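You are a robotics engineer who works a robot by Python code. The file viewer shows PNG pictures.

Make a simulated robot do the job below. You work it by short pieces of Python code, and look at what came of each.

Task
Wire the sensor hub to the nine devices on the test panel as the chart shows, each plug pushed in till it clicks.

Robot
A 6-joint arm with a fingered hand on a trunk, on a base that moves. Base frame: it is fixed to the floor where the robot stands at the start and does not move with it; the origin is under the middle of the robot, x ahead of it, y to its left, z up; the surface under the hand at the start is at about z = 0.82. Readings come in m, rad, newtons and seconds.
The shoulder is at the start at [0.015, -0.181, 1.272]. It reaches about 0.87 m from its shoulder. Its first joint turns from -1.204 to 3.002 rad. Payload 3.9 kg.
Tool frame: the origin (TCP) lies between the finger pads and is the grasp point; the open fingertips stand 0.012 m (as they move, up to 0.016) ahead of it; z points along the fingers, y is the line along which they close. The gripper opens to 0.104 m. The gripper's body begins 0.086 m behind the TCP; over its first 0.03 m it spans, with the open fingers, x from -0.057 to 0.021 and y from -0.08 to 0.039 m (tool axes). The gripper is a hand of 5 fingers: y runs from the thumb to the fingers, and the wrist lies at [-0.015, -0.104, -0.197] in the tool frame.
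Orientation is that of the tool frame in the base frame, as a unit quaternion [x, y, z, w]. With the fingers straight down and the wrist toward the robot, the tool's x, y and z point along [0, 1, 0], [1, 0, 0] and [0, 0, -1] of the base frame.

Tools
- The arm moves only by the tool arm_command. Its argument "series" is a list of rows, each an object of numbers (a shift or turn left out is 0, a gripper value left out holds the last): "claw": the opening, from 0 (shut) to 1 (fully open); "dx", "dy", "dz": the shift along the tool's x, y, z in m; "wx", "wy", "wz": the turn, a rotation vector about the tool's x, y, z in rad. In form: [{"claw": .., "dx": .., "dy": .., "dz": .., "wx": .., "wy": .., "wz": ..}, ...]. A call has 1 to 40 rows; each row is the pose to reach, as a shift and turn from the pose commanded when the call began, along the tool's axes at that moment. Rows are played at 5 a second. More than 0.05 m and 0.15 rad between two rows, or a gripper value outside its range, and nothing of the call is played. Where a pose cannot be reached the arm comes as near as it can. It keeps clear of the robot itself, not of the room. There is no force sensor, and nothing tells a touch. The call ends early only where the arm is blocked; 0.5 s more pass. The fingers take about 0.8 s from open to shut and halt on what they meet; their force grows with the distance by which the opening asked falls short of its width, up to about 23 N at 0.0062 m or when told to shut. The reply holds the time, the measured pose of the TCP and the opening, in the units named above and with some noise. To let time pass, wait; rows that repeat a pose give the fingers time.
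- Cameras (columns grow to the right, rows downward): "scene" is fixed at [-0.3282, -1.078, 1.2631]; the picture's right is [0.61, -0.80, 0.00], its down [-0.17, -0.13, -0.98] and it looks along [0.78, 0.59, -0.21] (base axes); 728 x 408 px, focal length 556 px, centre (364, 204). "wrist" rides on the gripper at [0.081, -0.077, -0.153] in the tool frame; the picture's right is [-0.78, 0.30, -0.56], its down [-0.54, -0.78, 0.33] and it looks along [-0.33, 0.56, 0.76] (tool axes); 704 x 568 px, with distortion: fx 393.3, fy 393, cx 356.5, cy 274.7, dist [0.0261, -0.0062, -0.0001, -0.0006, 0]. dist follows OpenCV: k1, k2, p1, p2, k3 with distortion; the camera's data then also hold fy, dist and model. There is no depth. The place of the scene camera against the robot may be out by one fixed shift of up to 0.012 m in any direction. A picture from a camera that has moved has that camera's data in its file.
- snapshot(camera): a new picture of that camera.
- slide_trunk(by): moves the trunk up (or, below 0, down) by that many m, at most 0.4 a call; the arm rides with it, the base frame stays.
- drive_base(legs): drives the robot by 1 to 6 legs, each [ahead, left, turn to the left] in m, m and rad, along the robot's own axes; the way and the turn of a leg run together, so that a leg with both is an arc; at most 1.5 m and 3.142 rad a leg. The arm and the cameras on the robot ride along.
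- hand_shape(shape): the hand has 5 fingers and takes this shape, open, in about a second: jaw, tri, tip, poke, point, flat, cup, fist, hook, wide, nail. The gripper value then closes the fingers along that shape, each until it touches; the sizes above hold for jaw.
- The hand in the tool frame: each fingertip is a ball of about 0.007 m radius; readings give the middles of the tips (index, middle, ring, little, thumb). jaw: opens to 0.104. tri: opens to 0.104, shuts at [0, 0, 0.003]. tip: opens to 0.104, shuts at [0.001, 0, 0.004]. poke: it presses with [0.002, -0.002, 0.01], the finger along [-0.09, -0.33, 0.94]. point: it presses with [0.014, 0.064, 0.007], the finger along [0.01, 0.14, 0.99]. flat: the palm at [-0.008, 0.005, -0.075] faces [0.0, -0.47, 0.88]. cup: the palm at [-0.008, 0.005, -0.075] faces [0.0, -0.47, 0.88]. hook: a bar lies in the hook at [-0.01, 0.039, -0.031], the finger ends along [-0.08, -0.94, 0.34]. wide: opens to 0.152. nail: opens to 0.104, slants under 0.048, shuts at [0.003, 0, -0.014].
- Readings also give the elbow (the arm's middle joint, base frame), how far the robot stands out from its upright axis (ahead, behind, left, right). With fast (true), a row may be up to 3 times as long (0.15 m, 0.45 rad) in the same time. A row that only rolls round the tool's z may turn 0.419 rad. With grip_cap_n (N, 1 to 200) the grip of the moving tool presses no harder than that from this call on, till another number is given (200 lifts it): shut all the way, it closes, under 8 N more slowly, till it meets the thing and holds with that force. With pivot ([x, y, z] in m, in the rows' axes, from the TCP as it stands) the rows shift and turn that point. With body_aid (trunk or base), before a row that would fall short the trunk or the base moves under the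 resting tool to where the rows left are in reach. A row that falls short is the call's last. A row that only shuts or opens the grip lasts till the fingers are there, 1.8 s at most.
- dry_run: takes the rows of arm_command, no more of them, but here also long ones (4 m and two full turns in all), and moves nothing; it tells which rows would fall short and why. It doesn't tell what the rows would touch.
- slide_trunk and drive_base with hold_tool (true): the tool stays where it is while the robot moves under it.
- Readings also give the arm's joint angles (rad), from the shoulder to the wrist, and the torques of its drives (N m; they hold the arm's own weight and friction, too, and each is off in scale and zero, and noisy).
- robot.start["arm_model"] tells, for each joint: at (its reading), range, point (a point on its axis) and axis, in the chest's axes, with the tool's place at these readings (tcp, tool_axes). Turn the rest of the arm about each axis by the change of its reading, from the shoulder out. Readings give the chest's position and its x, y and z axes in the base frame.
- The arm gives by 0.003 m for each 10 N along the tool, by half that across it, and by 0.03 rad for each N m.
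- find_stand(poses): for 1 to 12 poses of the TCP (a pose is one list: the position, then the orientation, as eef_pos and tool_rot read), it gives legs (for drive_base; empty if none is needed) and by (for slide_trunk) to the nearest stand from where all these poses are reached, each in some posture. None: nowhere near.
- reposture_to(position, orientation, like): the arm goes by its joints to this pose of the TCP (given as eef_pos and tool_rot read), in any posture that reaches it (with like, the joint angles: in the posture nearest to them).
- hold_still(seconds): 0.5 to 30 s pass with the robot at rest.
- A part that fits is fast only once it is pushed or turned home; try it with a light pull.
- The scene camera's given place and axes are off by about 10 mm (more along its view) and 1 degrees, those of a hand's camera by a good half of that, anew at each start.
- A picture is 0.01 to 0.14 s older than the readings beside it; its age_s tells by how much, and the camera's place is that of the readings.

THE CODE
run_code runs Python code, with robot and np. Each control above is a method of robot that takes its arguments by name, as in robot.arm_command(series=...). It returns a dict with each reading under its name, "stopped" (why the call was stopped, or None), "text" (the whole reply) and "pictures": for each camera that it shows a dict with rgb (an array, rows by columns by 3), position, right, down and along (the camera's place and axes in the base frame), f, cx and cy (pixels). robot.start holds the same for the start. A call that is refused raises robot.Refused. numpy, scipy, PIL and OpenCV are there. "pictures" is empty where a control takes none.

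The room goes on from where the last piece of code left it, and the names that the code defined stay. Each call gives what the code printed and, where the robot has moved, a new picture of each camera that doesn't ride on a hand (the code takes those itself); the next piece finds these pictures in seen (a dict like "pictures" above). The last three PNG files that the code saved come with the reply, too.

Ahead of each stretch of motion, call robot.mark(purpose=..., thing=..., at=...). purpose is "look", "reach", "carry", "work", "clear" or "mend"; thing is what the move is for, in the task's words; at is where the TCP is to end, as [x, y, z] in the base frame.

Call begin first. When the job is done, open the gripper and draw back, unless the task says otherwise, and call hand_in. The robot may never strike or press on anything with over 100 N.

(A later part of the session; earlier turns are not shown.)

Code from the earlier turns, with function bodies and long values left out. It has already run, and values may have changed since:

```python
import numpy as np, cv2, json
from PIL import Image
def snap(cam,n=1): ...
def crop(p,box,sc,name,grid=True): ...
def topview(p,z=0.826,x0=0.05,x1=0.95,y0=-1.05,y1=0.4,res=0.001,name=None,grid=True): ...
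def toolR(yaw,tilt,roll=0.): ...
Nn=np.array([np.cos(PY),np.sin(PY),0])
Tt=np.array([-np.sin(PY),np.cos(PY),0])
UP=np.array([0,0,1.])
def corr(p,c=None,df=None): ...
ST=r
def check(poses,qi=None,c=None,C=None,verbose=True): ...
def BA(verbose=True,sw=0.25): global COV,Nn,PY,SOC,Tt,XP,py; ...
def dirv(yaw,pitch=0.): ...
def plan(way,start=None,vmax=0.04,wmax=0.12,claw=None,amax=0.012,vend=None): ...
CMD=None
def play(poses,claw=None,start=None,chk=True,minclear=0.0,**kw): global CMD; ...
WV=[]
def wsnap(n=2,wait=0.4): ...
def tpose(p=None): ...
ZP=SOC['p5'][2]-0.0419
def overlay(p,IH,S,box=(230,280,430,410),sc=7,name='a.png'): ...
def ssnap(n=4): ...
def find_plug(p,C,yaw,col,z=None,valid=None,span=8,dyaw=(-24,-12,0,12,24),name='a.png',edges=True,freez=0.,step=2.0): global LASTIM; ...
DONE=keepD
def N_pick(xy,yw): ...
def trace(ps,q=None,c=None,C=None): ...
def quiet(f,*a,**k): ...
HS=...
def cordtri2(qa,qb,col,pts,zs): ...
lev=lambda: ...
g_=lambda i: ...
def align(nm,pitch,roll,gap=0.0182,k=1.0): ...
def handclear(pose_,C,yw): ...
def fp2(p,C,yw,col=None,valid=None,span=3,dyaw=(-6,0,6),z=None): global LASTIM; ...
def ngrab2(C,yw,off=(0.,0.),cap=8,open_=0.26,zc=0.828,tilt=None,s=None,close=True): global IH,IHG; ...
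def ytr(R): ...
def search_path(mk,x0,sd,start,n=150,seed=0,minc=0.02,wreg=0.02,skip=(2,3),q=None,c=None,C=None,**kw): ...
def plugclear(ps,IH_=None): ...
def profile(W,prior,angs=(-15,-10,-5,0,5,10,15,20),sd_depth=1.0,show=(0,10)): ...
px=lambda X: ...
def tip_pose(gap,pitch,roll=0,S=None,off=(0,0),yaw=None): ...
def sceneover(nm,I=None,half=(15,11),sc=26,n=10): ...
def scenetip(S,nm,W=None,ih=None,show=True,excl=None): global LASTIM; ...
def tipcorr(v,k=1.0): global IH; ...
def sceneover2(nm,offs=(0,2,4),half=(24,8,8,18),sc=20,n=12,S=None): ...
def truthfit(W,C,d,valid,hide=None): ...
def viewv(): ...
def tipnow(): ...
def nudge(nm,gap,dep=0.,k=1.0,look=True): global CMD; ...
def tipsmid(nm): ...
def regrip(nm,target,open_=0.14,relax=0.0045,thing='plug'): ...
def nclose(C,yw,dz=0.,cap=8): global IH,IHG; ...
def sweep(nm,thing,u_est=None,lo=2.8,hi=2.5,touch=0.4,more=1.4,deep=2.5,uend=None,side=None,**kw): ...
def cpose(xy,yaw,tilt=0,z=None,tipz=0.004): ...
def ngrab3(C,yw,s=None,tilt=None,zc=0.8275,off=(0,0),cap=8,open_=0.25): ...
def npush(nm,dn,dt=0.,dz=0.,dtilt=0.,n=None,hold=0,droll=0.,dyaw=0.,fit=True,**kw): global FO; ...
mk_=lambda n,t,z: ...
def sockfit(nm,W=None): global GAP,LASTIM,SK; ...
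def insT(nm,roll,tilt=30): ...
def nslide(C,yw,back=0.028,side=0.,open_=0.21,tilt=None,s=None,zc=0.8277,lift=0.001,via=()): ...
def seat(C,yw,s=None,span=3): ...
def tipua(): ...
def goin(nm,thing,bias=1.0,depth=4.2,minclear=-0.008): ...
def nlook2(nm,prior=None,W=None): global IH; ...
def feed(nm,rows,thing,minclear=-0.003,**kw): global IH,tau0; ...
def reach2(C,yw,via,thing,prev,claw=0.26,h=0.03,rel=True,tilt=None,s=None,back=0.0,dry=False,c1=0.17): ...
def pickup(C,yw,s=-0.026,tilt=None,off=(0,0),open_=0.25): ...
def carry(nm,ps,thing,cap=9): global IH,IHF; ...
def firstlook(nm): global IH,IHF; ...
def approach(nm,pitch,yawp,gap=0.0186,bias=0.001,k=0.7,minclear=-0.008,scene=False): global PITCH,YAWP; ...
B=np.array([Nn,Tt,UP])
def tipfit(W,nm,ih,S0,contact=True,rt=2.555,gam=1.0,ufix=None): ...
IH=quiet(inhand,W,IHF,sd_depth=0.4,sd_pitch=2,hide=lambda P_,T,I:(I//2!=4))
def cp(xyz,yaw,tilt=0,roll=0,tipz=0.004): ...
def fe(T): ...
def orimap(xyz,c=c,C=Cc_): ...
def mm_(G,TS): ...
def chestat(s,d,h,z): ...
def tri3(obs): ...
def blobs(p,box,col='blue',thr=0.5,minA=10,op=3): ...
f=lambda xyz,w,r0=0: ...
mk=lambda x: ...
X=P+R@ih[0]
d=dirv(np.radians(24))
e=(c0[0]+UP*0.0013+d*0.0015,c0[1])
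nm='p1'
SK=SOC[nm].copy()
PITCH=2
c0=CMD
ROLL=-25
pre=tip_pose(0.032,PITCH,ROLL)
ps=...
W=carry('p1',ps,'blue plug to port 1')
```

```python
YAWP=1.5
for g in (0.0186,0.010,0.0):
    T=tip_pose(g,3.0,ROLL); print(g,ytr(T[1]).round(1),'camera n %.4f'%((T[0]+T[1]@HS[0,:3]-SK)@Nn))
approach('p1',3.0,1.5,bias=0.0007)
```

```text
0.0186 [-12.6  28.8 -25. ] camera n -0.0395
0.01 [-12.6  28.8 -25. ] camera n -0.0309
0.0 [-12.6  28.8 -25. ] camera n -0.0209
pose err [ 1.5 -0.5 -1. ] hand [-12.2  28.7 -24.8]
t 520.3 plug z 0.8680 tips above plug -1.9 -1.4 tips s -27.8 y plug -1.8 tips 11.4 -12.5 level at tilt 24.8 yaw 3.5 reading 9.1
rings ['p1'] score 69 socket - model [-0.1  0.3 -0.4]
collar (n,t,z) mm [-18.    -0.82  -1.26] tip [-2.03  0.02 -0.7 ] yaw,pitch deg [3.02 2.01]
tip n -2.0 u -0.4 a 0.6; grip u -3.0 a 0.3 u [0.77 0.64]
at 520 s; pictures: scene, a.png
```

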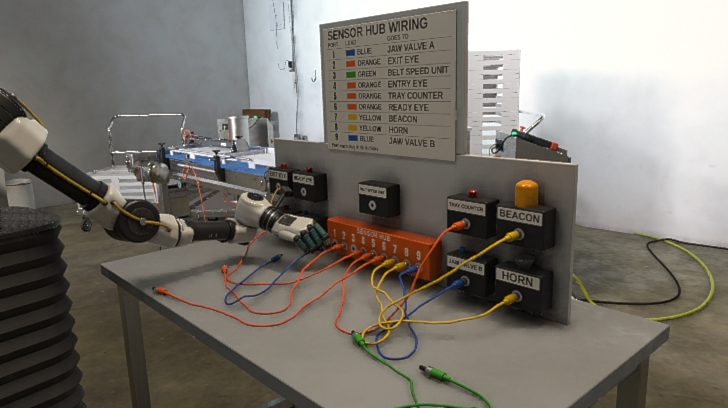

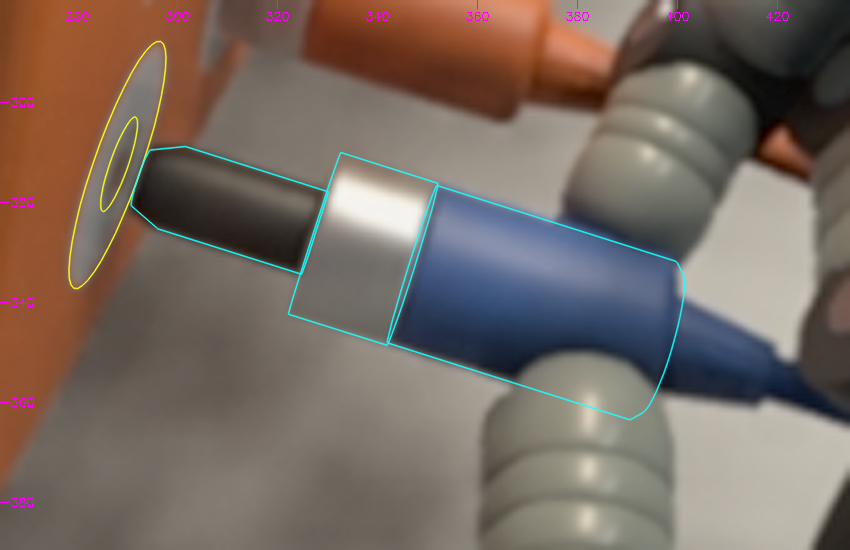

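```python
_=goin('p1','blue plug into port 1',bias=0.8)
```

```text
tip n -2.0 u -0.4 a 0.6; grip u -3.0 a 0.3 u [0.77 0.64]
force [0.4 0.6 0.7] pose err [-3.3  1.3  2. ] clear (0.007, 'boot p2', 9, 0)
t 521.8 plug z 0.8719 tips above plug -2.0 -1.5 tips s -27.8 y plug -1.8 tips 11.4 -12.5 level at tilt 25.7 yaw 3.3 reading 9.1
rings [] score 61 socket - model [-0.1  0.3 -0.4]
collar (n,t,z) mm [-14.97   1.75   2.22] tip [1.02 2.44 2.53] yaw,pitch deg [2.45 1.12]
tip n 1.0 u 3.5 a -0.4; grip u 1.6 a -0.9 u [0.77 0.64]
at 522 s; pictures: scene, a.png
```

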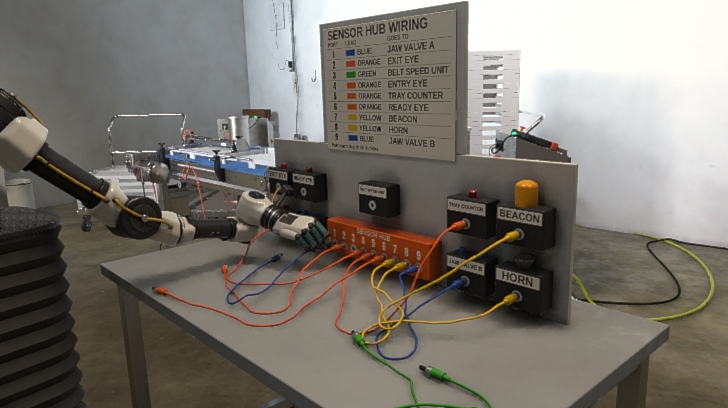

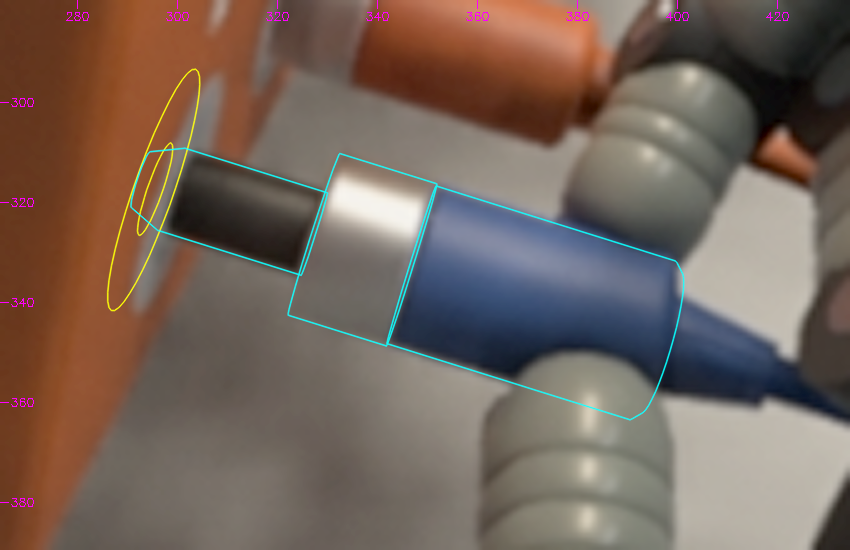

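```python
W=wsnap(n=6,wait=0); print('pose err',(B@(tpose()[0]-CMD[0])*1e3).round(1)); t,G_,u,a_=tipua()
npush('p1',0.0062,0.0008,0.0005,dtilt=3,n=3,claw=0,grip_cap_n=14,fit=False); W=wsnap(n=5,wait=0); sockfit('p1'); Image.fromarray(LASTIM).save('a.png'); T=tpose(); print(ytr(T[1]).round(1),'camera n %.4f'%((T[0]+T[1]@HS[0,:3]-SK)@Nn))
```

```text
pose err [-3.3  1.3  2. ]
tip n 1.0 u 3.5 a -0.4; grip u 1.6 a -0.9 u [0.77 0.64]
t 522.9 force [ 4.3 -0.6  0.1] pose err [-1.8 -0.4  1. ] clear (0.003, 'plug p2', 9, 0)
gap 7.9 (colour 8.1) slant 0.3 (nose toward t 0.64 z -0.77) side -1.1 tips mid (n,t,z) [-34.9  -2.   -0. ] rings 0
[-12.5  31.5 -25.2] camera n -0.0368
at 523 s; pictures: scene, a.png
```

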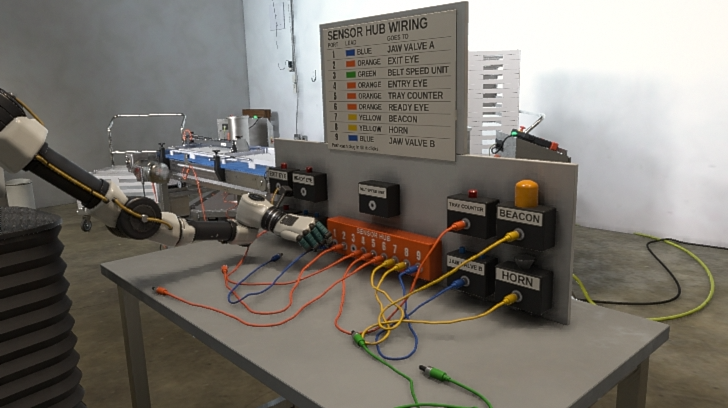

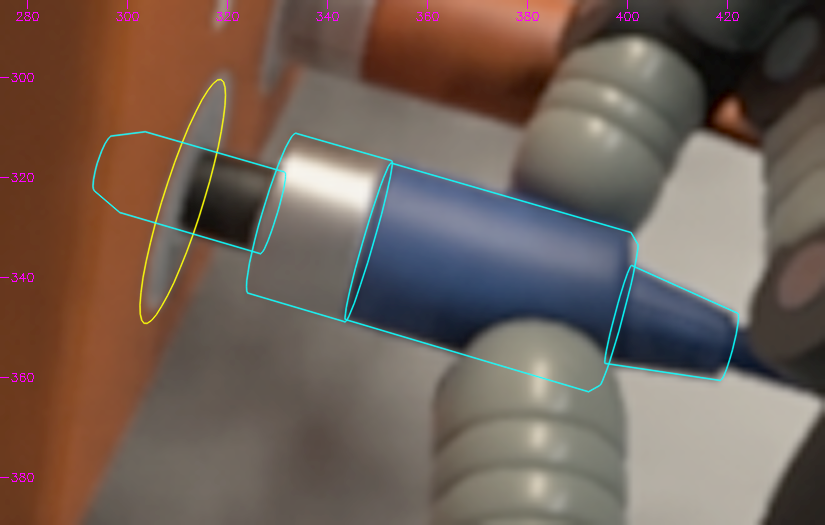

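```python
npush('p1',0.0132,0.0012,0.0002,n=4,claw=0,grip_cap_n=24); Image.fromarray(LASTIM).save('a.png'); T=tpose(); print(ytr(T[1]).round(1),'camera n %.4f'%((T[0]+T[1]@HS[0,:3]-SK)@Nn))
```

```text
t 524.0 force [12.5 -1.4 -0.5] pose err [-6.   0.5  1. ] clear (0.003, 'plug p2', 9, 0)
gap 1.4 (colour 1.8) slant 0.8 (nose toward t 0.63 z -0.78) side -0.0 tips mid (n,t,z) [-25.9   0.1   0.6] rings 0
[-12.8  31.7 -25.2] camera n -0.0275
at 524 s; pictures: scene, a.png
```

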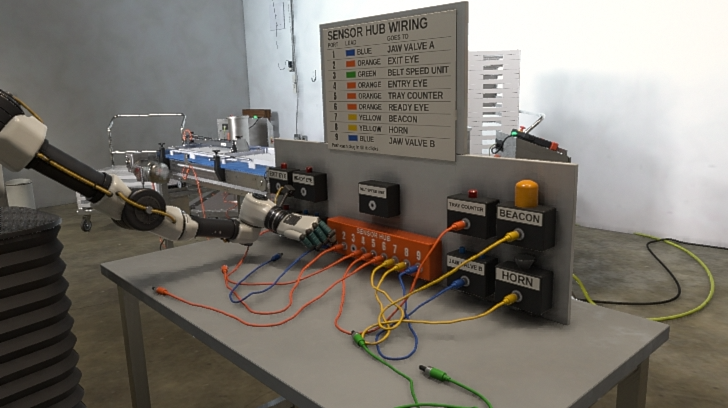

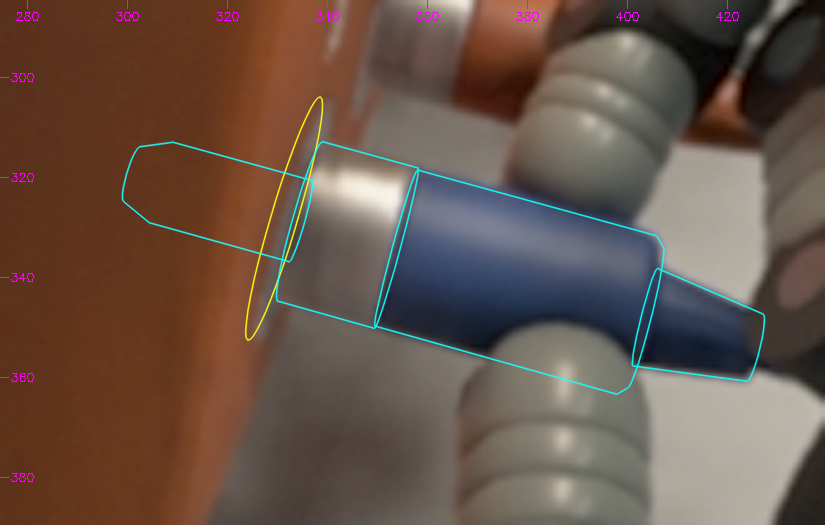

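```python
npush('p1',-0.011,-0.0006,-0.0003,n=2,claw=0,grip_cap_n=16); W=wsnap(n=4,wait=0); im=crop(W,(290,270,400,370),8,None); Image.fromarray((255*(im/255.)**0.6).astype(np.uint8)).save('a.png')
S=ssnap(6); topview(corr(S),z=0.826,x0=0.25,x1=0.85,y0=-0.55,y1=0.3,res=0.0007,name='t.png')
```

```text
t 524.8 force [-7.2 -0.1  0.1] pose err [ 3.6  0.7 -0. ] clear (0.002, 'plug p2', 9, 0)
gap 0.6 (colour 1.1) slant -0.6 (nose toward t 0.63 z -0.78) side 0.6 tips mid (n,t,z) [-27.4  -1.   -1.8] rings 0
at 525 s; pictures: scene, a.png, t.png
```

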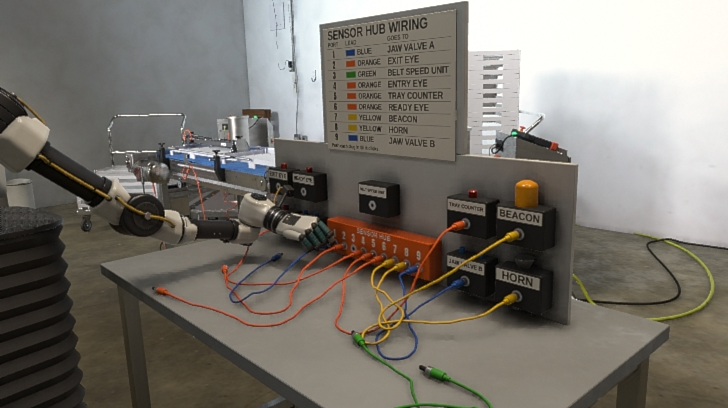

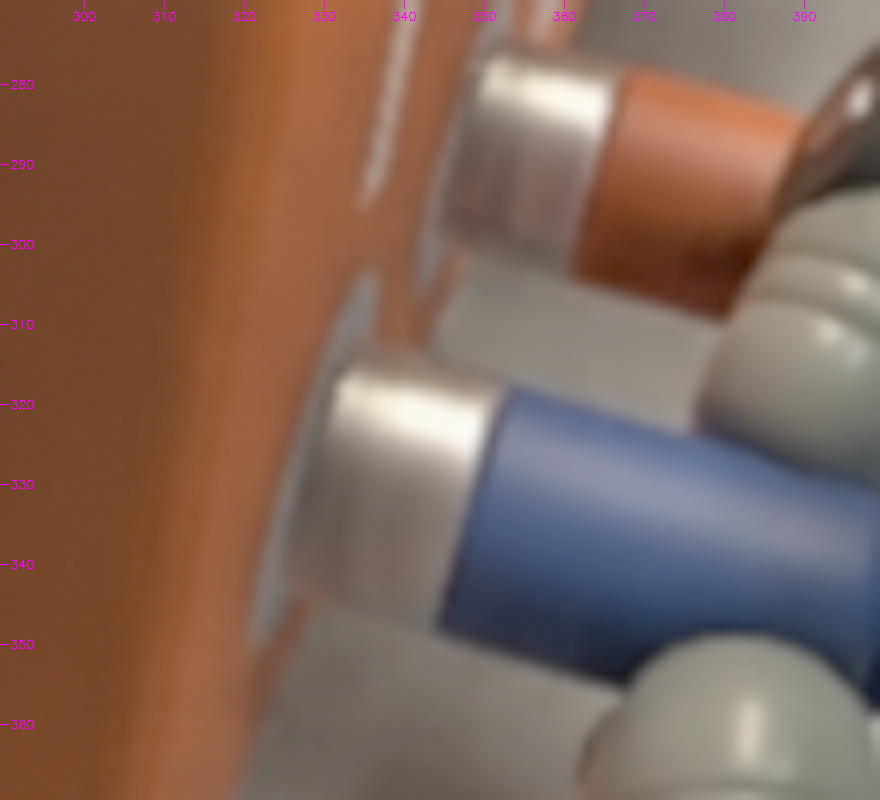

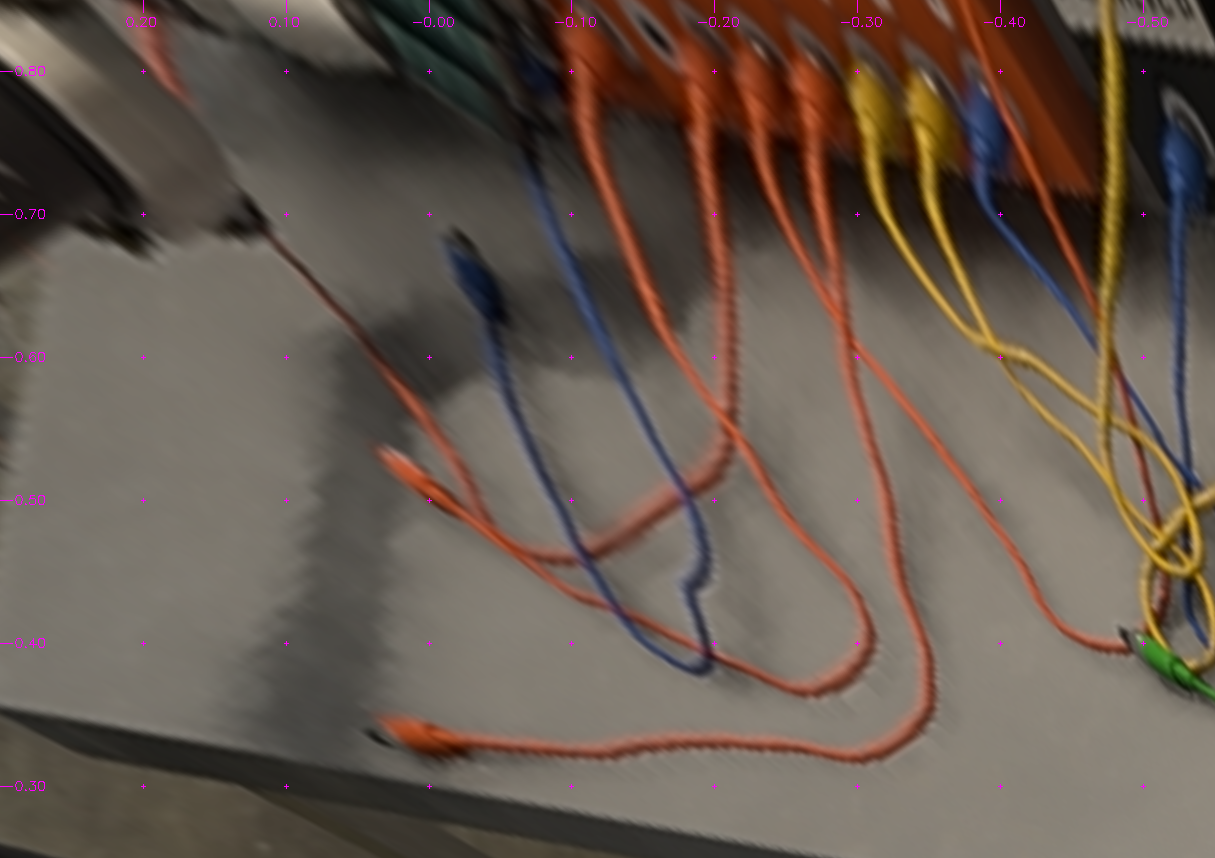

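```python
DONE.append('p1')
Cb2,yb2=find_plug(S,np.array([0.665,-0.03,ZP]),22,'blue',name='a.png',span=10,edges=False)
via=[(np.array([0.645,-0.11,0.895]),toolR(5,29,-12))]
ps=reach2(Cb2,yb2,via,'blue plug for JAW VALVE A','p1',h=0.036,dry=True); print([check([T],verbose=False)['clear'] for T in N_pick(Cb2,yb2)]); trace(ps[-3:])
```

```text
plug at [ 0.6643 -0.0339  0.8287] yaw 18.0 shift [-1.2 -2.5] 
{'err': 0.0001, 'margin': 0.44, 'sv': 0.06, 'jump': 0.21, 'clear': (0.001, 'plug p2', 9, 0), 'q': array([ 0.41,  0.04,  0.  ,  1.52, -0.46, -1.25,  1.43])}
10 rows
[(-0.006, 'table', 4, 0), (0.044, 'table', 4, 0)]
0 [ 0.64  -0.042  0.876] e 0.0000 [ 0.42  0.05  0.    1.59 -0.44 -1.32  1.4 ] (0.054, 'table', 4)
1 [ 0.643 -0.041  0.86 ] e 0.0000 [ 0.41  0.04  0.    1.54 -0.45 -1.28  1.42] (0.038, 'table', 4)
2 [ 0.645 -0.04   0.852] e 0.0000 [ 0.41  0.04  0.    1.52 -0.46 -1.25  1.43] (0.03, 'table', 4)
at 525 s; pictures: a.png
```

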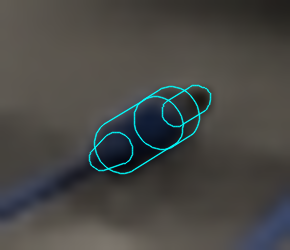

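```python
W=reach2(Cb2,yb2,via,'blue plug for JAW VALVE A','p1',h=0.036); W=wsnap(n=3,wait=0); Image.fromarray(W['rgb']).save('w.png'); Cb2,yb2=fp2(W,Cb2,yb2,span=5); Image.fromarray(LASTIM).save('a.png')
```

```text
{'err': 0.0001, 'margin': 0.44, 'sv': 0.06, 'jump': 0.21, 'clear': (0.001, 'plug p2', 9, 0), 'q': array([ 0.41,  0.04,  0.  ,  1.52, -0.46, -1.25,  1.43])}
10 rows
plug at [ 0.6605 -0.0343  0.8287] yaw 17.0 shift [-3.9 -0.1] inliers 83
at 529 s; pictures: scene, w.png, a.png
```

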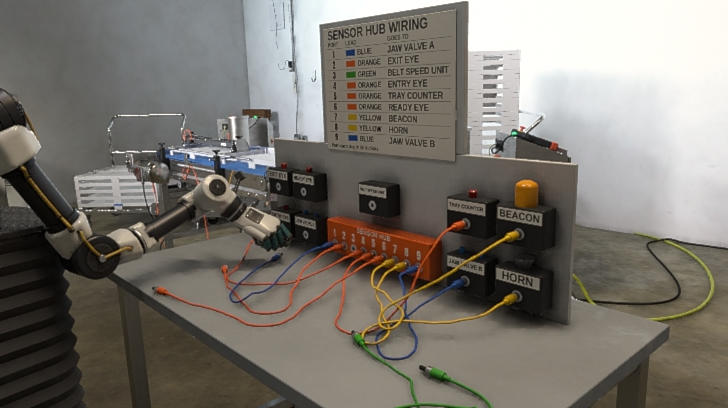

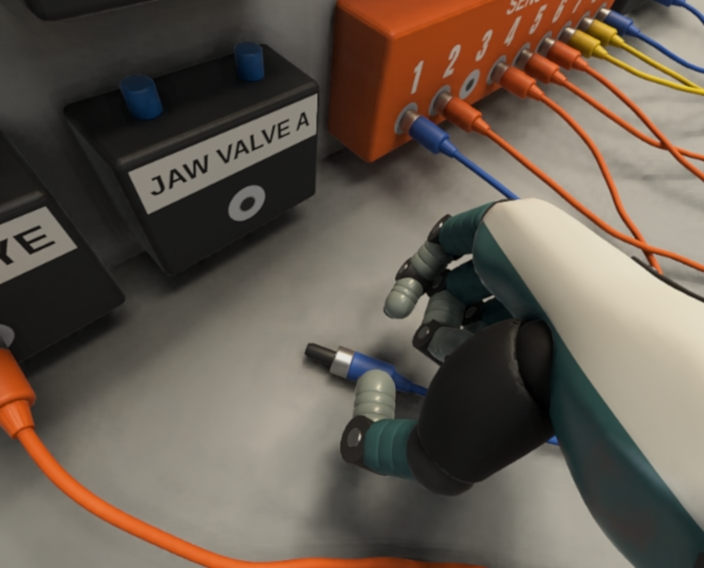

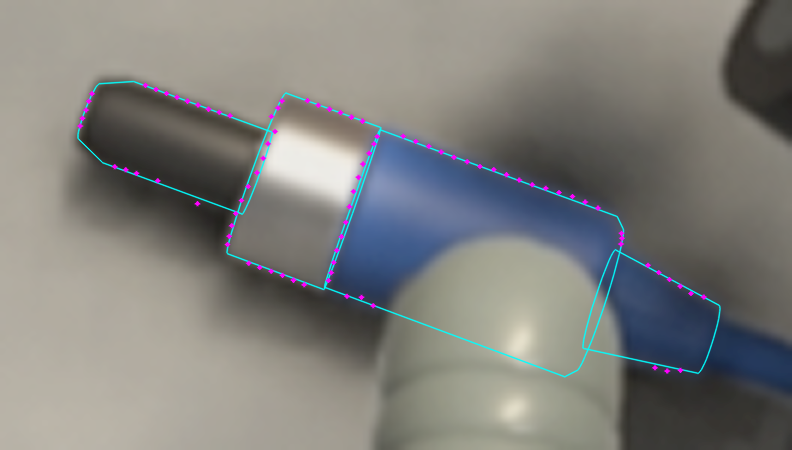

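```python
Cc,yc,zt=ngrab3(Cb2,yb2,s=-0.0258,zc=0.8282,open_=0.25)
if np.linalg.norm(Cc-Cb2)<0.0045 and zt<0.8315:
    W=nclose(Cc,yc,dz=(0.828-zt if zt>0.8292 else 0)); overlay(W,IH,SOC['p7'],box=(265,280,435,390),sc=5,name='a.png')
    nm='A'; SK=SOC[nm].copy(); PITCH=2; YAWP=1.5
    for ROLL in (0,5,-5): print(ROLL,[(lambda o:(o['clear'],o['margin'],o['sv']))(check([tip_pose(g,PITCH,ROLL)],verbose=False)) for g in (0.03,0.006,-0.003)])
else: Image.fromarray(WV[-1]['rgb']).save('w.png')
```

```text
curled tips [[-7.0, -4.0, -48.0], [-24.0, -7.0, -56.0], [-37.0, -9.0, -62.0]] pos err [1.2 2.1 2.5]
plug at [ 0.6619 -0.0343  0.8287] yaw 17.8 shift [ 1.4 -0.3] inliers 84
plug - pinch (tool) [ 0.2 -0.1 -1.1] tips z [0.8276 0.8281]
tcp off [ 1.8 -0.3 -0.2]
t 531.6 plug z 0.8293 tips above plug -2.3 -0.2 tips s -24.8 y plug -2.7 tips 10.0 -13.9 level at tilt 29.8 yaw 2.8 reading 7.9
score 57
0 [((0.031, 'table', 4, 0), 0.36, 0.099), ((0.019, 'EXIT', 0, 0), 0.37, 0.083), ((0.01, 'EXIT', 0, 0), 0.37, 0.075)]
5 [((0.029, 'table', 4, 0), 0.38, 0.104), ((0.019, 'EXIT', 0, 0), 0.39, 0.088), ((0.01, 'EXIT', 0, 0), 0.39, 0.08)]
-5 [((0.033, 'table', 4, 0), 0.35, 0.094), ((0.019, 'EXIT', 0, 0), 0.36, 0.077), ((0.01, 'EXIT', 0, 0), 0.36, 0.069)]
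at 532 s; pictures: scene, a.png
```

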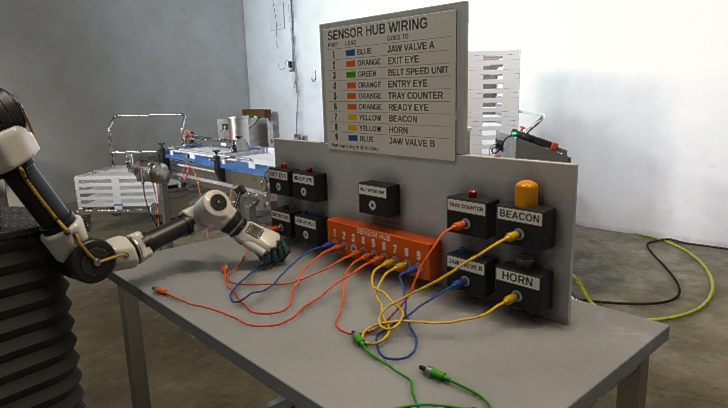

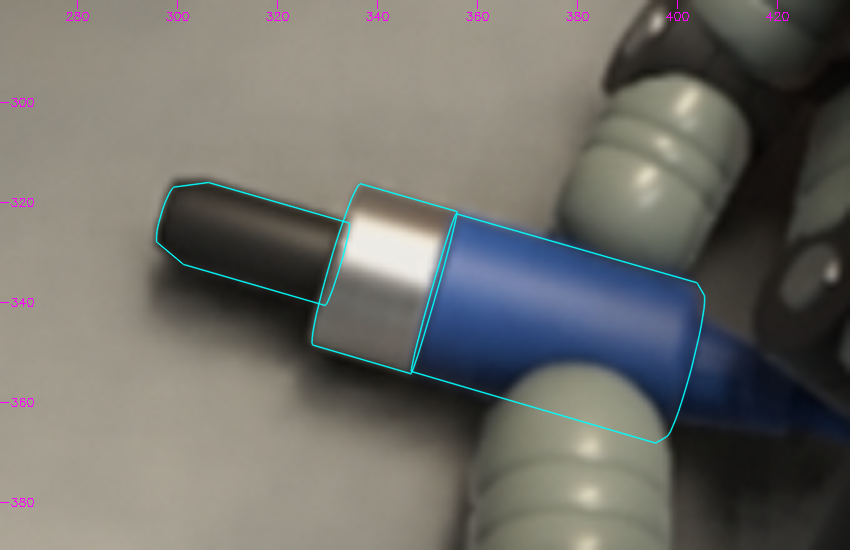

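```python
ROLL=0; PITCH=-0.5; YAWP=2; pre=tip_pose(0.031,PITCH,ROLL); print(ytr(pre[1]).round(1)); c0=CMD
ps=plan([(c0[0]+UP*0.024+np.array([0.006,0,0]),toolR(12,29,0)),(pre[0]-Nn*0.016+UP*0.001,pre[1]),pre],start=c0,vmax=0.03,wmax=0.1,amax=0.008,vend=0.006); check(ps); print(len(ps),plugclear(ps))
W=carry('A',ps,'blue plug to JAW VALVE A')
```

```text
[-11.2  29.3   0. ]
{'err': 0.0, 'margin': 0.35, 'sv': 0.099, 'jump': 0.1, 'clear': (-0.0, 'table', 4, 0), 'q': array([ 0.72, -0.04,  0.  ,  0.97, -0.79, -1.37,  2.01])}
9 (0.014, 'A', 0, 8)
t 533.9 pos [ 0.6922 -0.0538  0.8566] err mm [ 0.2 -0.2  0.5] mrad [ 3. -3.  2.] gap 0.0073
t 533.9 plug z 0.8687 tips above plug 0.8 0.6 tips s -24.4 y plug -2.2 tips 10.1 -14.2 level at tilt 26.1 yaw 4.8 reading 7.3
rings [] score 71 socket - model [-2.4 -1.3 -0.1]
collar (n,t,z) mm [-27.34   0.82  -0.24] tip [-11.4    1.95   0.69] yaw,pitch deg [4.01 3.32]
-6 [ 0.6 -0.1  1.   0.1] level tilt 20.5 yaw 7.4 score 63.0 {0: 0.02, 1: -0.01, 2: -0.38, 3: 0.02, 4: 0.19, 5: -0.11, 6: 0.33, 7: -0.77, 8: -1.06, 10: -0.0, 12: 0.59, 14: 0.08}
-3 [ 0.2 -0.   1.3  0. ] level tilt 23.3 yaw 6.1 score 68.8 {0: 0.12, 1: -0.11, 2: -0.2, 3: -0.07, 4: 0.35, 5: -0.13, 6: 0.28, 7: -0.46, 8: -0.31, 10: -0.0, 12: 0.28, 14: 0.37}
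0 [-0.  0.  0. -0.] level tilt 26.1 yaw 4.8 score 71.0 {0: 0.14, 1: -0.14, 2: -0.21, 3: -0.02, 4: 0.3, 5: -0.04, 6: 0.04, 7: -0.16, 8: 0.0, 10: -0.06, 12: 0.07, 14: 1.07}
3 [-0.2 -0.  -2.   0.1] level tilt 28.9 yaw 3.6 score 66.9 {0: 0.14, 1: -0.11, 2: -0.33, 3: 0.01, 4: 0.15, 5: 0.03, 6: -0.38, 7: 0.13, 8: 0.31, 10: -0.23, 12: 0.1}
6 [-0.4 -0.1 -2.9  0.2] level tilt 31.7 yaw 2.5 score 58.7 {0: 0.22, 1: -0.12, 2: -0.36, 3: -0.03, 4: -0.0, 5: -0.02, 6: -0.83, 7: 0.15, 8: 1.14, 10: -0.33, 12: 0.03}
at 534 s; pictures: scene, a.png, w.png
```

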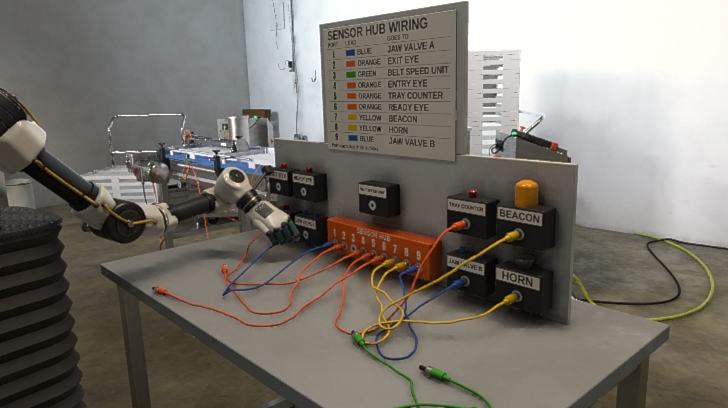

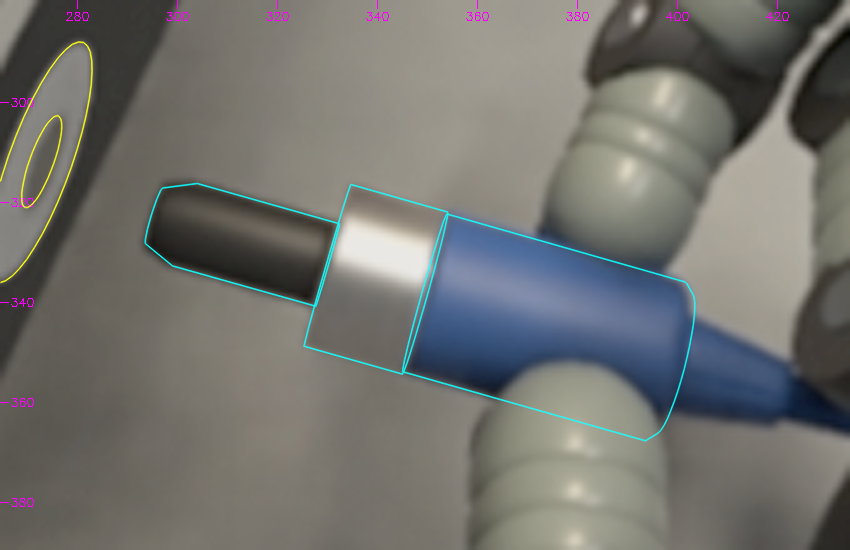

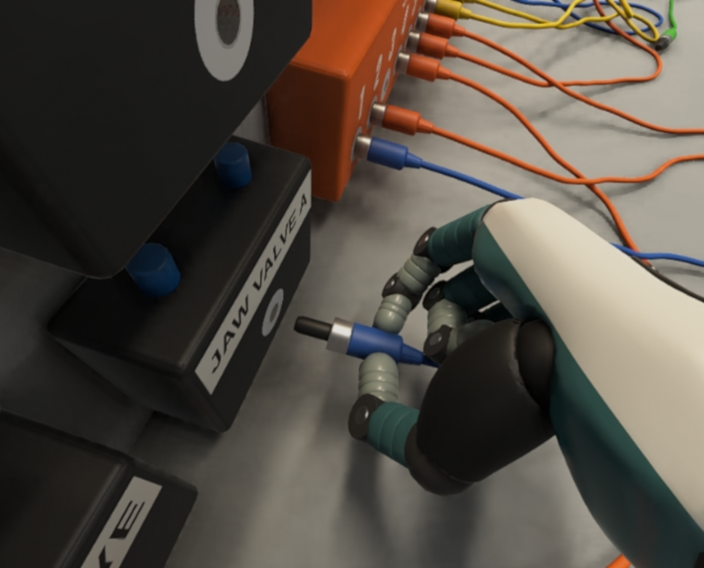

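```python
approach('A',2.8,2.8,bias=0.0007,k=0.5); T=tpose(); print('camera n %.4f'%((T[0]+T[1]@HS[0,:3]-SK)@Nn)); Image.fromarray(WV[-1]['rgb']).save('w.png')
S=snap('scene',12); Image.fromarray(sceneover2('A',offs=(-2,0,2),S=S)).save('s.png')
```

```text
pose err [ 1.4  0.6 -0.7] hand [-12.2  29.1   0. ]
t 534.9 plug z 0.8683 tips above plug 0.8 0.6 tips s -24.4 y plug -2.2 tips 10.1 -14.2 level at tilt 26.0 yaw 4.8 reading 7.3
rings ['p3'] score 71 socket - model [-1.5  0.1 -0.4]
collar (n,t,z) mm [-18.11  -1.25  -0.47] tip [-2.15 -0.41  0.35] yaw,pitch deg [3.   2.91]
tip n -2.2 u 0.1 a -0.5; grip u -2.7 a -1.6 u [0.42 0.91]
camera n -0.0411
at 535 s; pictures: scene, a.png, w.png, s.png
```

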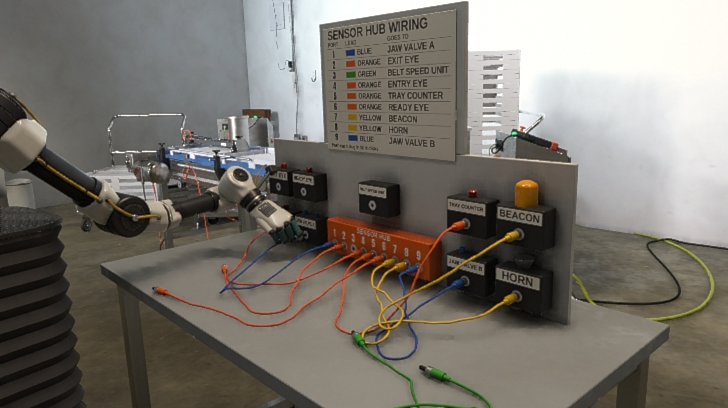

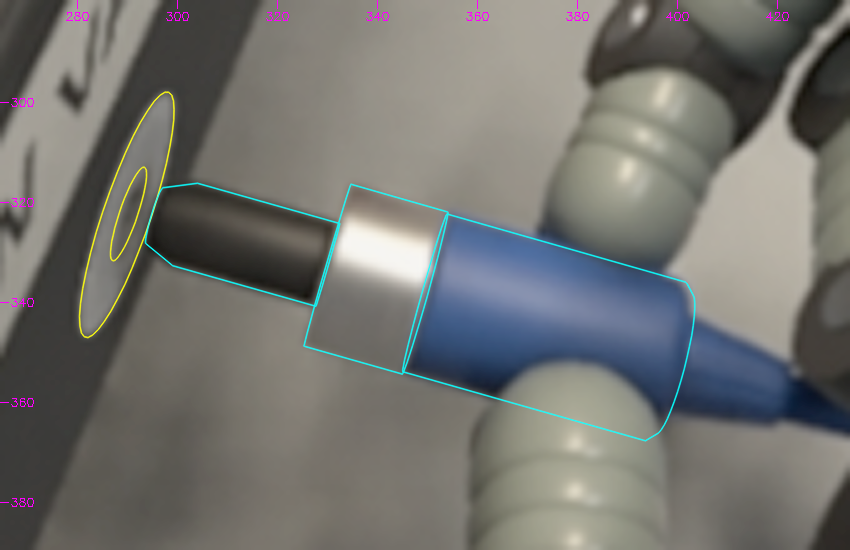

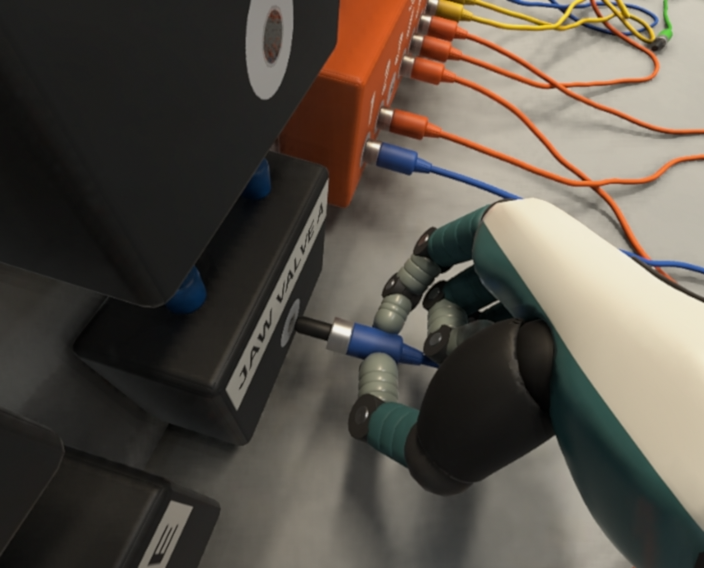

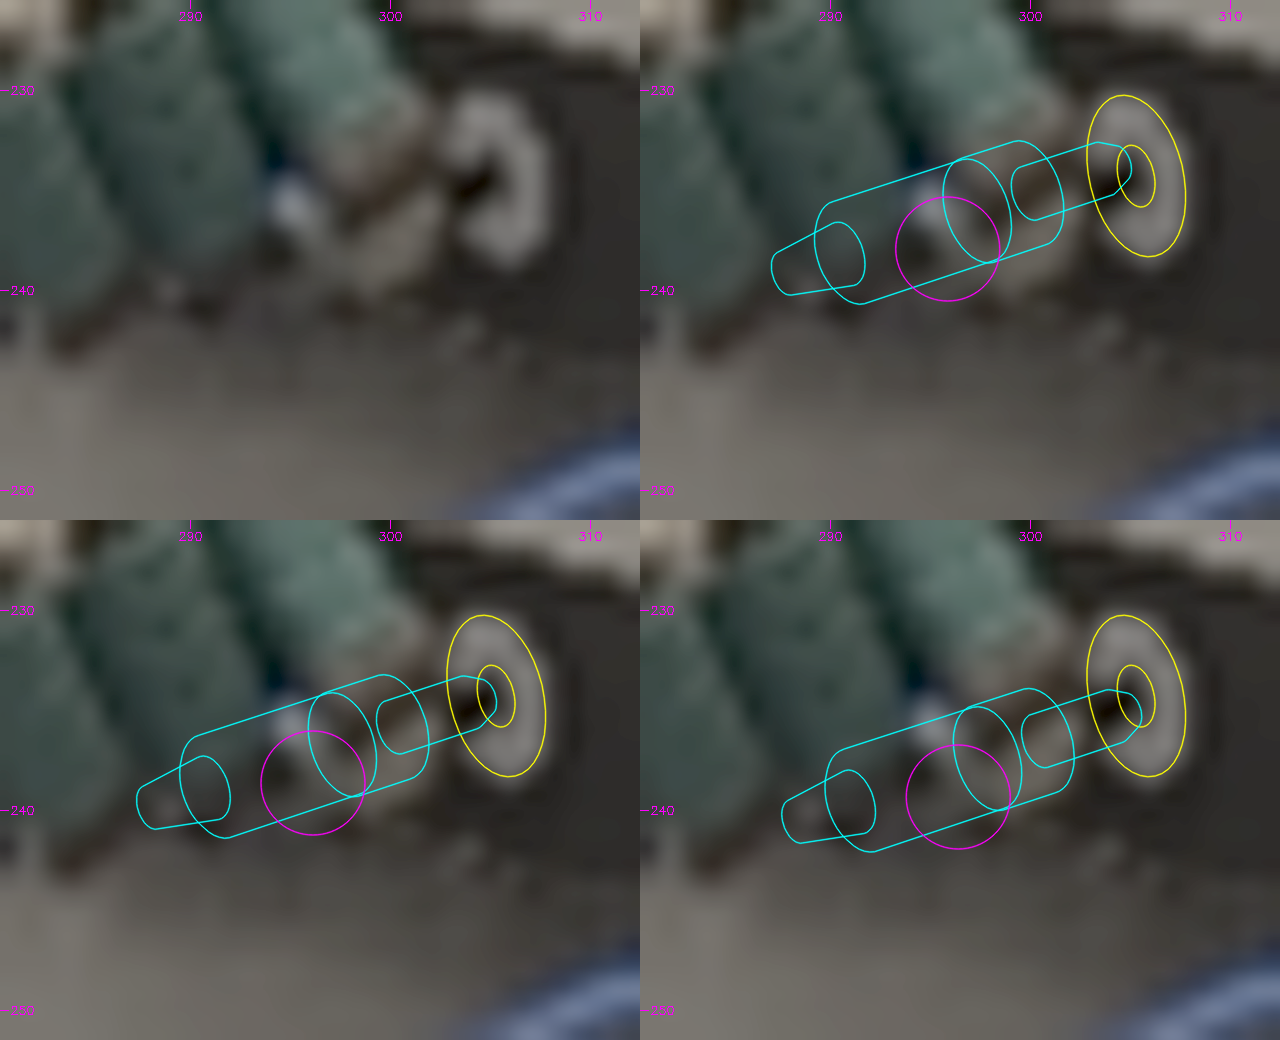

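```python
dv,sd=scenetip(S,'A')
_=goin('A','blue plug into JAW VALVE A',bias=0.3)
```

```text
scene: ring px [-0.03 -0.06] pin farther from hand cam by 1.17 +- 0.22 mm, blur 0.48 rms 5.4 -> tip (n,t,z) [-2.07 -0.91 -0.72]
tip n -2.2 u 0.1 a -0.5; grip u -2.7 a -1.6 u [0.42 0.91]
force [ 0.9 -0.7  0. ] pose err [-0.8  0.1  0.8] clear (0.019, 'EXIT', 0, 0)
t 536.2 plug z 0.8699 tips above plug -1.1 1.7 tips s -25.4 y plug -2.3 tips 10.4 -13.8 level at tilt 25.9 yaw 3.2 reading 7.4
rings [] score 67 socket - model [-1.5  0.1 -0.4]
collar (n,t,z) mm [-12.71  -0.3    1.19] tip [3.26 0.12 2.04] yaw,pitch deg [1.5  3.06]
tip n 3.3 u 1.9 a -0.8; grip u -0.6 a -0.8 u [0.42 0.91]
at 536 s; pictures: scene, a.png
```

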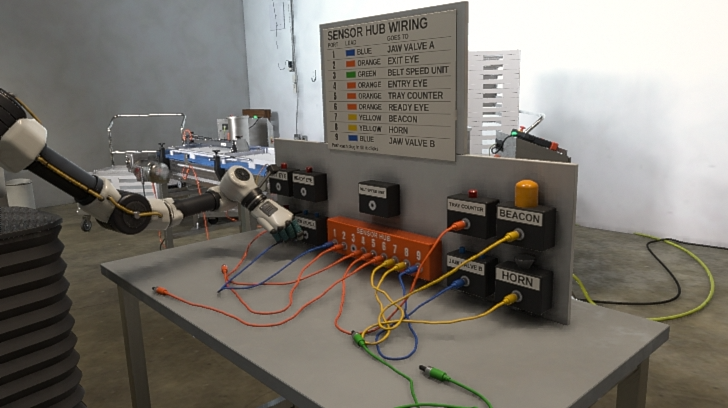

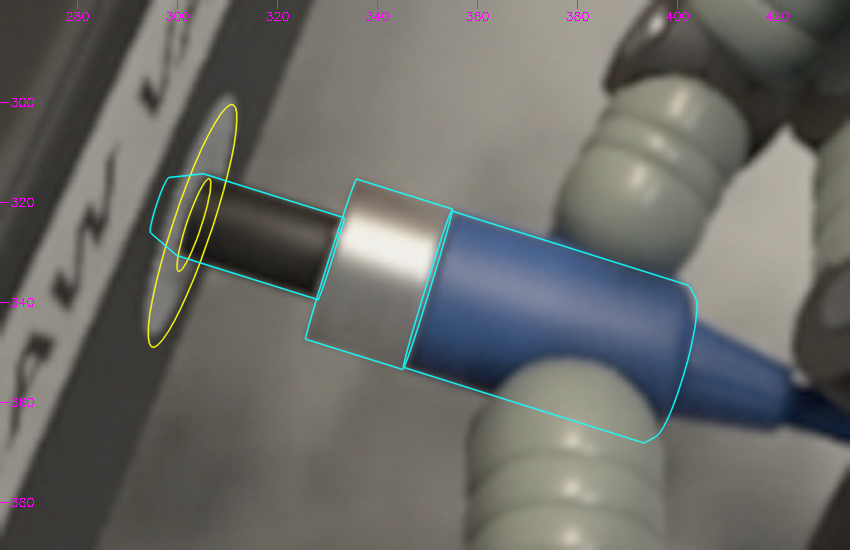

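```python
npush('A',0.0072,0.0008,0.0018,dtilt=2.5,n=3,claw=0,grip_cap_n=14); Image.fromarray(LASTIM).save('a.png'); T=tpose(); print(ytr(T[1]).round(1),'camera n %.4f'%((T[0]+T[1]@HS[0,:3]-SK)@Nn))
```

```text
t 537.1 force [6.7 2.1 0.3] pose err [-2.8 -2.5 -0.2] clear (0.019, 'EXIT', 0, 0)
gap 8.9 (colour 9.3) slant 5.7 (nose toward t 0.91 z -0.41) side 0.1 tips mid (n,t,z) [-28.6  -3.    2.2] rings 0
[-12.8  31.2  -0. ] camera n -0.0358
at 537 s; pictures: scene, a.png
```

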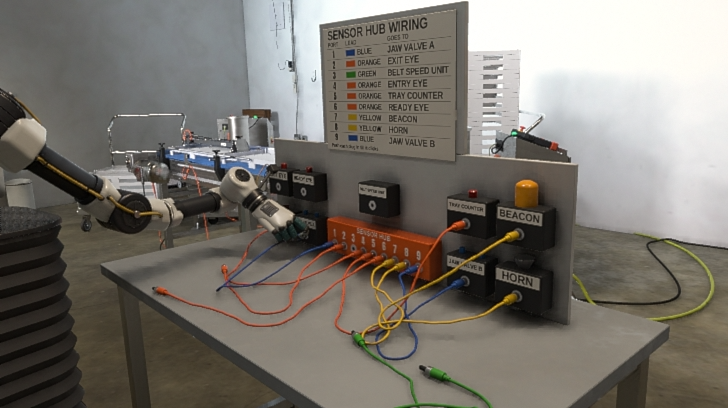

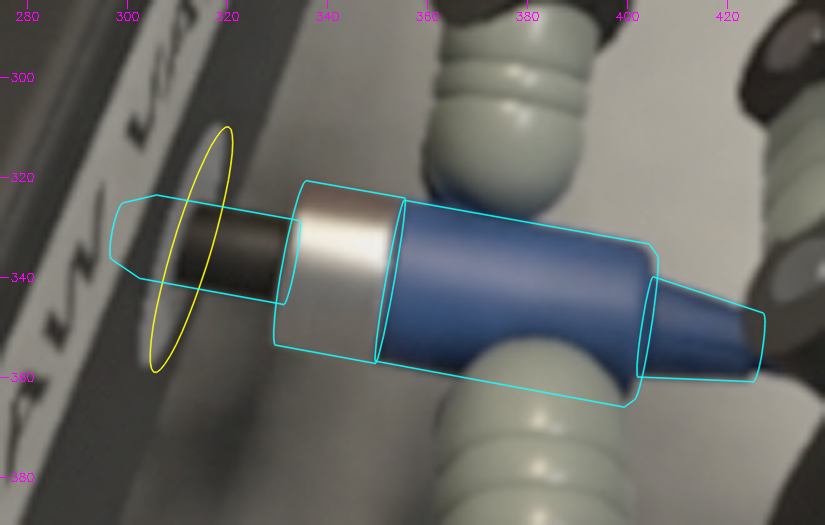

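```python
print((np.array(ST['fingertips'])*1e3).round(1),ST['finger_gap']); P,R=tpose(); print(((P+np.array(ST['fingertips'])@R.T-SK)@B.T*1e3).round(1)[[0,4]]); crop(WV[-1],(270,220,480,420),4,'w.png')
print([(np.array(w['st']['fingertips'])[[0,4]]*1e3).round(1).tolist() for w in WV[-5:]])
```

```text
[[ 12.1   9.8 -11.3]
 [ -8.4  -2.6 -57.9]
 [-24.8  -3.7 -65.9]
 [-37.1  -4.6 -70.7]
 [  1.8 -14.4 -14.8]] 0.0074
[[-23.8 -15.3   3.3]
 [-33.4   9.3   1. ]]
[[[2.8, 10.0, -12.7], [2.5, -13.9, -15.3]], [[5.2, 10.1, -13.4], [2.7, -14.2, -14.4]], [[5.2, 10.1, -13.4], [2.7, -14.2, -14.4]], [[2.7, 10.4, -12.6], [2.9, -13.8, -15.6]], [[12.1, 9.8, -11.3], [1.8, -14.4, -14.8]]]
at 537 s; pictures: w.png
```

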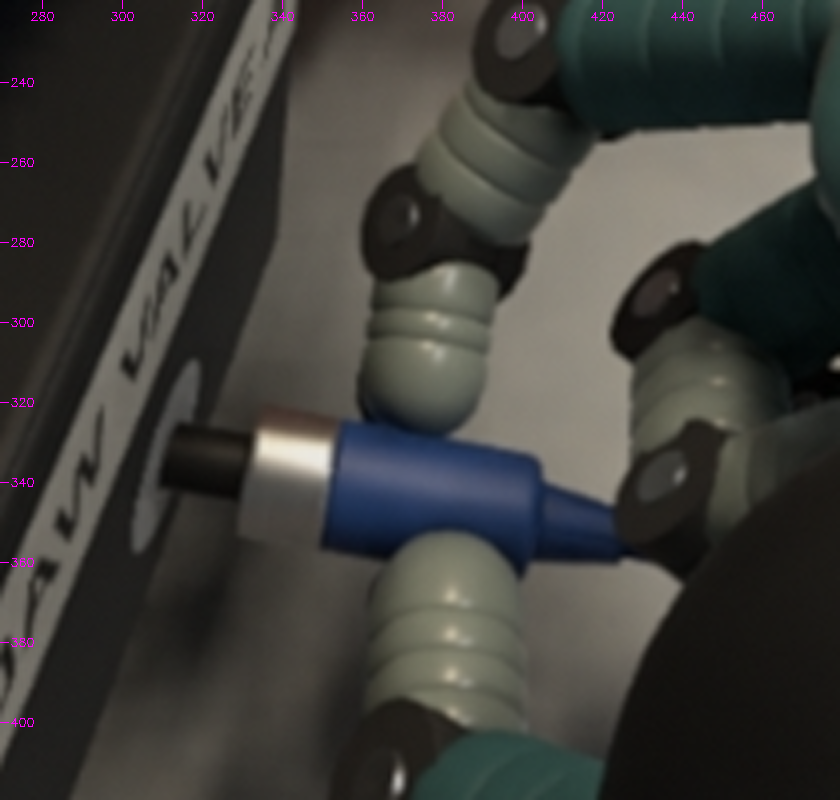

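```python
def regrip2(nm,target,open_=0.14,relax=0.003,thing='plug',R=None,S0=None):
    c0=CMD; R=c0[1] if R is None else R; S0=SK if S0 is None else S0; a=(c0[0]-Nn*relax,c0[1]); tg=(S0+B.T@np.array(target)*1e-3-R@np.array([0.0025,-0.0008,-0.015]),R); print('shift',(B@(tg[0]-a[0])*1e3).round(1),check([tg],verbose=False)['clear'])
    robot.mark(purpose='work',thing=thing,at=tg[0].tolist())
    quiet(play,[a,((a[0]+tg[0])/2,a[1]),tg],start=c0,claw=[open_]*3,minclear=-0.004); wsnap(wait=0.2); print('pose err',(B@(tpose()[0]-CMD[0])*1e3).round(1)); return sockfit(nm)
regrip2('A',(-50,0.5,-2.2),open_=0.15,relax=0.002,thing='blue plug into JAW VALVE A'); Image.fromarray(LASTIM).save('a.png'); print((np.array(ST['fingertips'])[[0,4]]*1e3).round(1))
```

```text
shift [-17.2   2.3  -3.9] (0.03, 'table', 4, 0)
pose err [-0.7 -0.8  0.8]
gap 9.5 (colour 9.6) slant 0.4 (nose toward t 0.90 z -0.44) side -0.0 tips mid (n,t,z) [-50.3  -0.7  -1.7] rings 1
[[  2.6  16.  -13.7]
 [  2.8 -17.1 -15.2]]
at 538 s; pictures: scene, a.png
```

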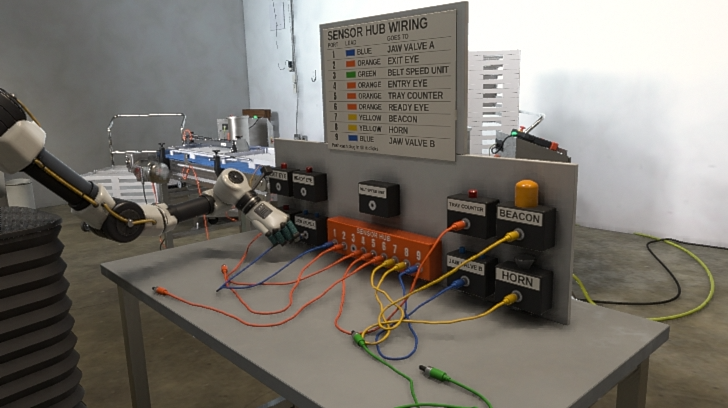

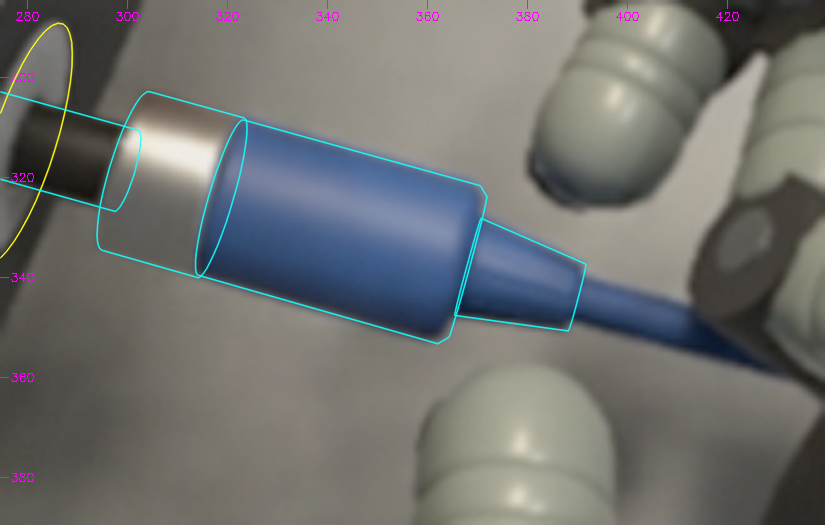

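```python
tau0=ST['joint torques']
c0=CMD; quiet(play,[c0],start=c0,claw=0.04,minclear=-0.01,grip_cap_n=12)
npush('A',0.0072,0.0005,0.0012,n=3,claw=0.025,grip_cap_n=24); Image.fromarray(LASTIM).save('a.png'); print((np.array(ST['fingertips'])[[0,4]]*1e3).round(1))
```

```text
t 540.6 force [ 8.2  2.4 -0.2] pose err [-3.8 -1.4 -0. ] clear (0.031, 'table', 4, 0)
gap 6.6 (colour 6.6) slant -1.8 (nose toward t 0.90 z -0.44) side -0.4 tips mid (n,t,z) [-45.9  -0.2  -1.2] rings 1
[[  4.1   8.8 -13.6]
 [  1.9 -10.9 -15.2]]
at 541 s; pictures: scene, a.png
```

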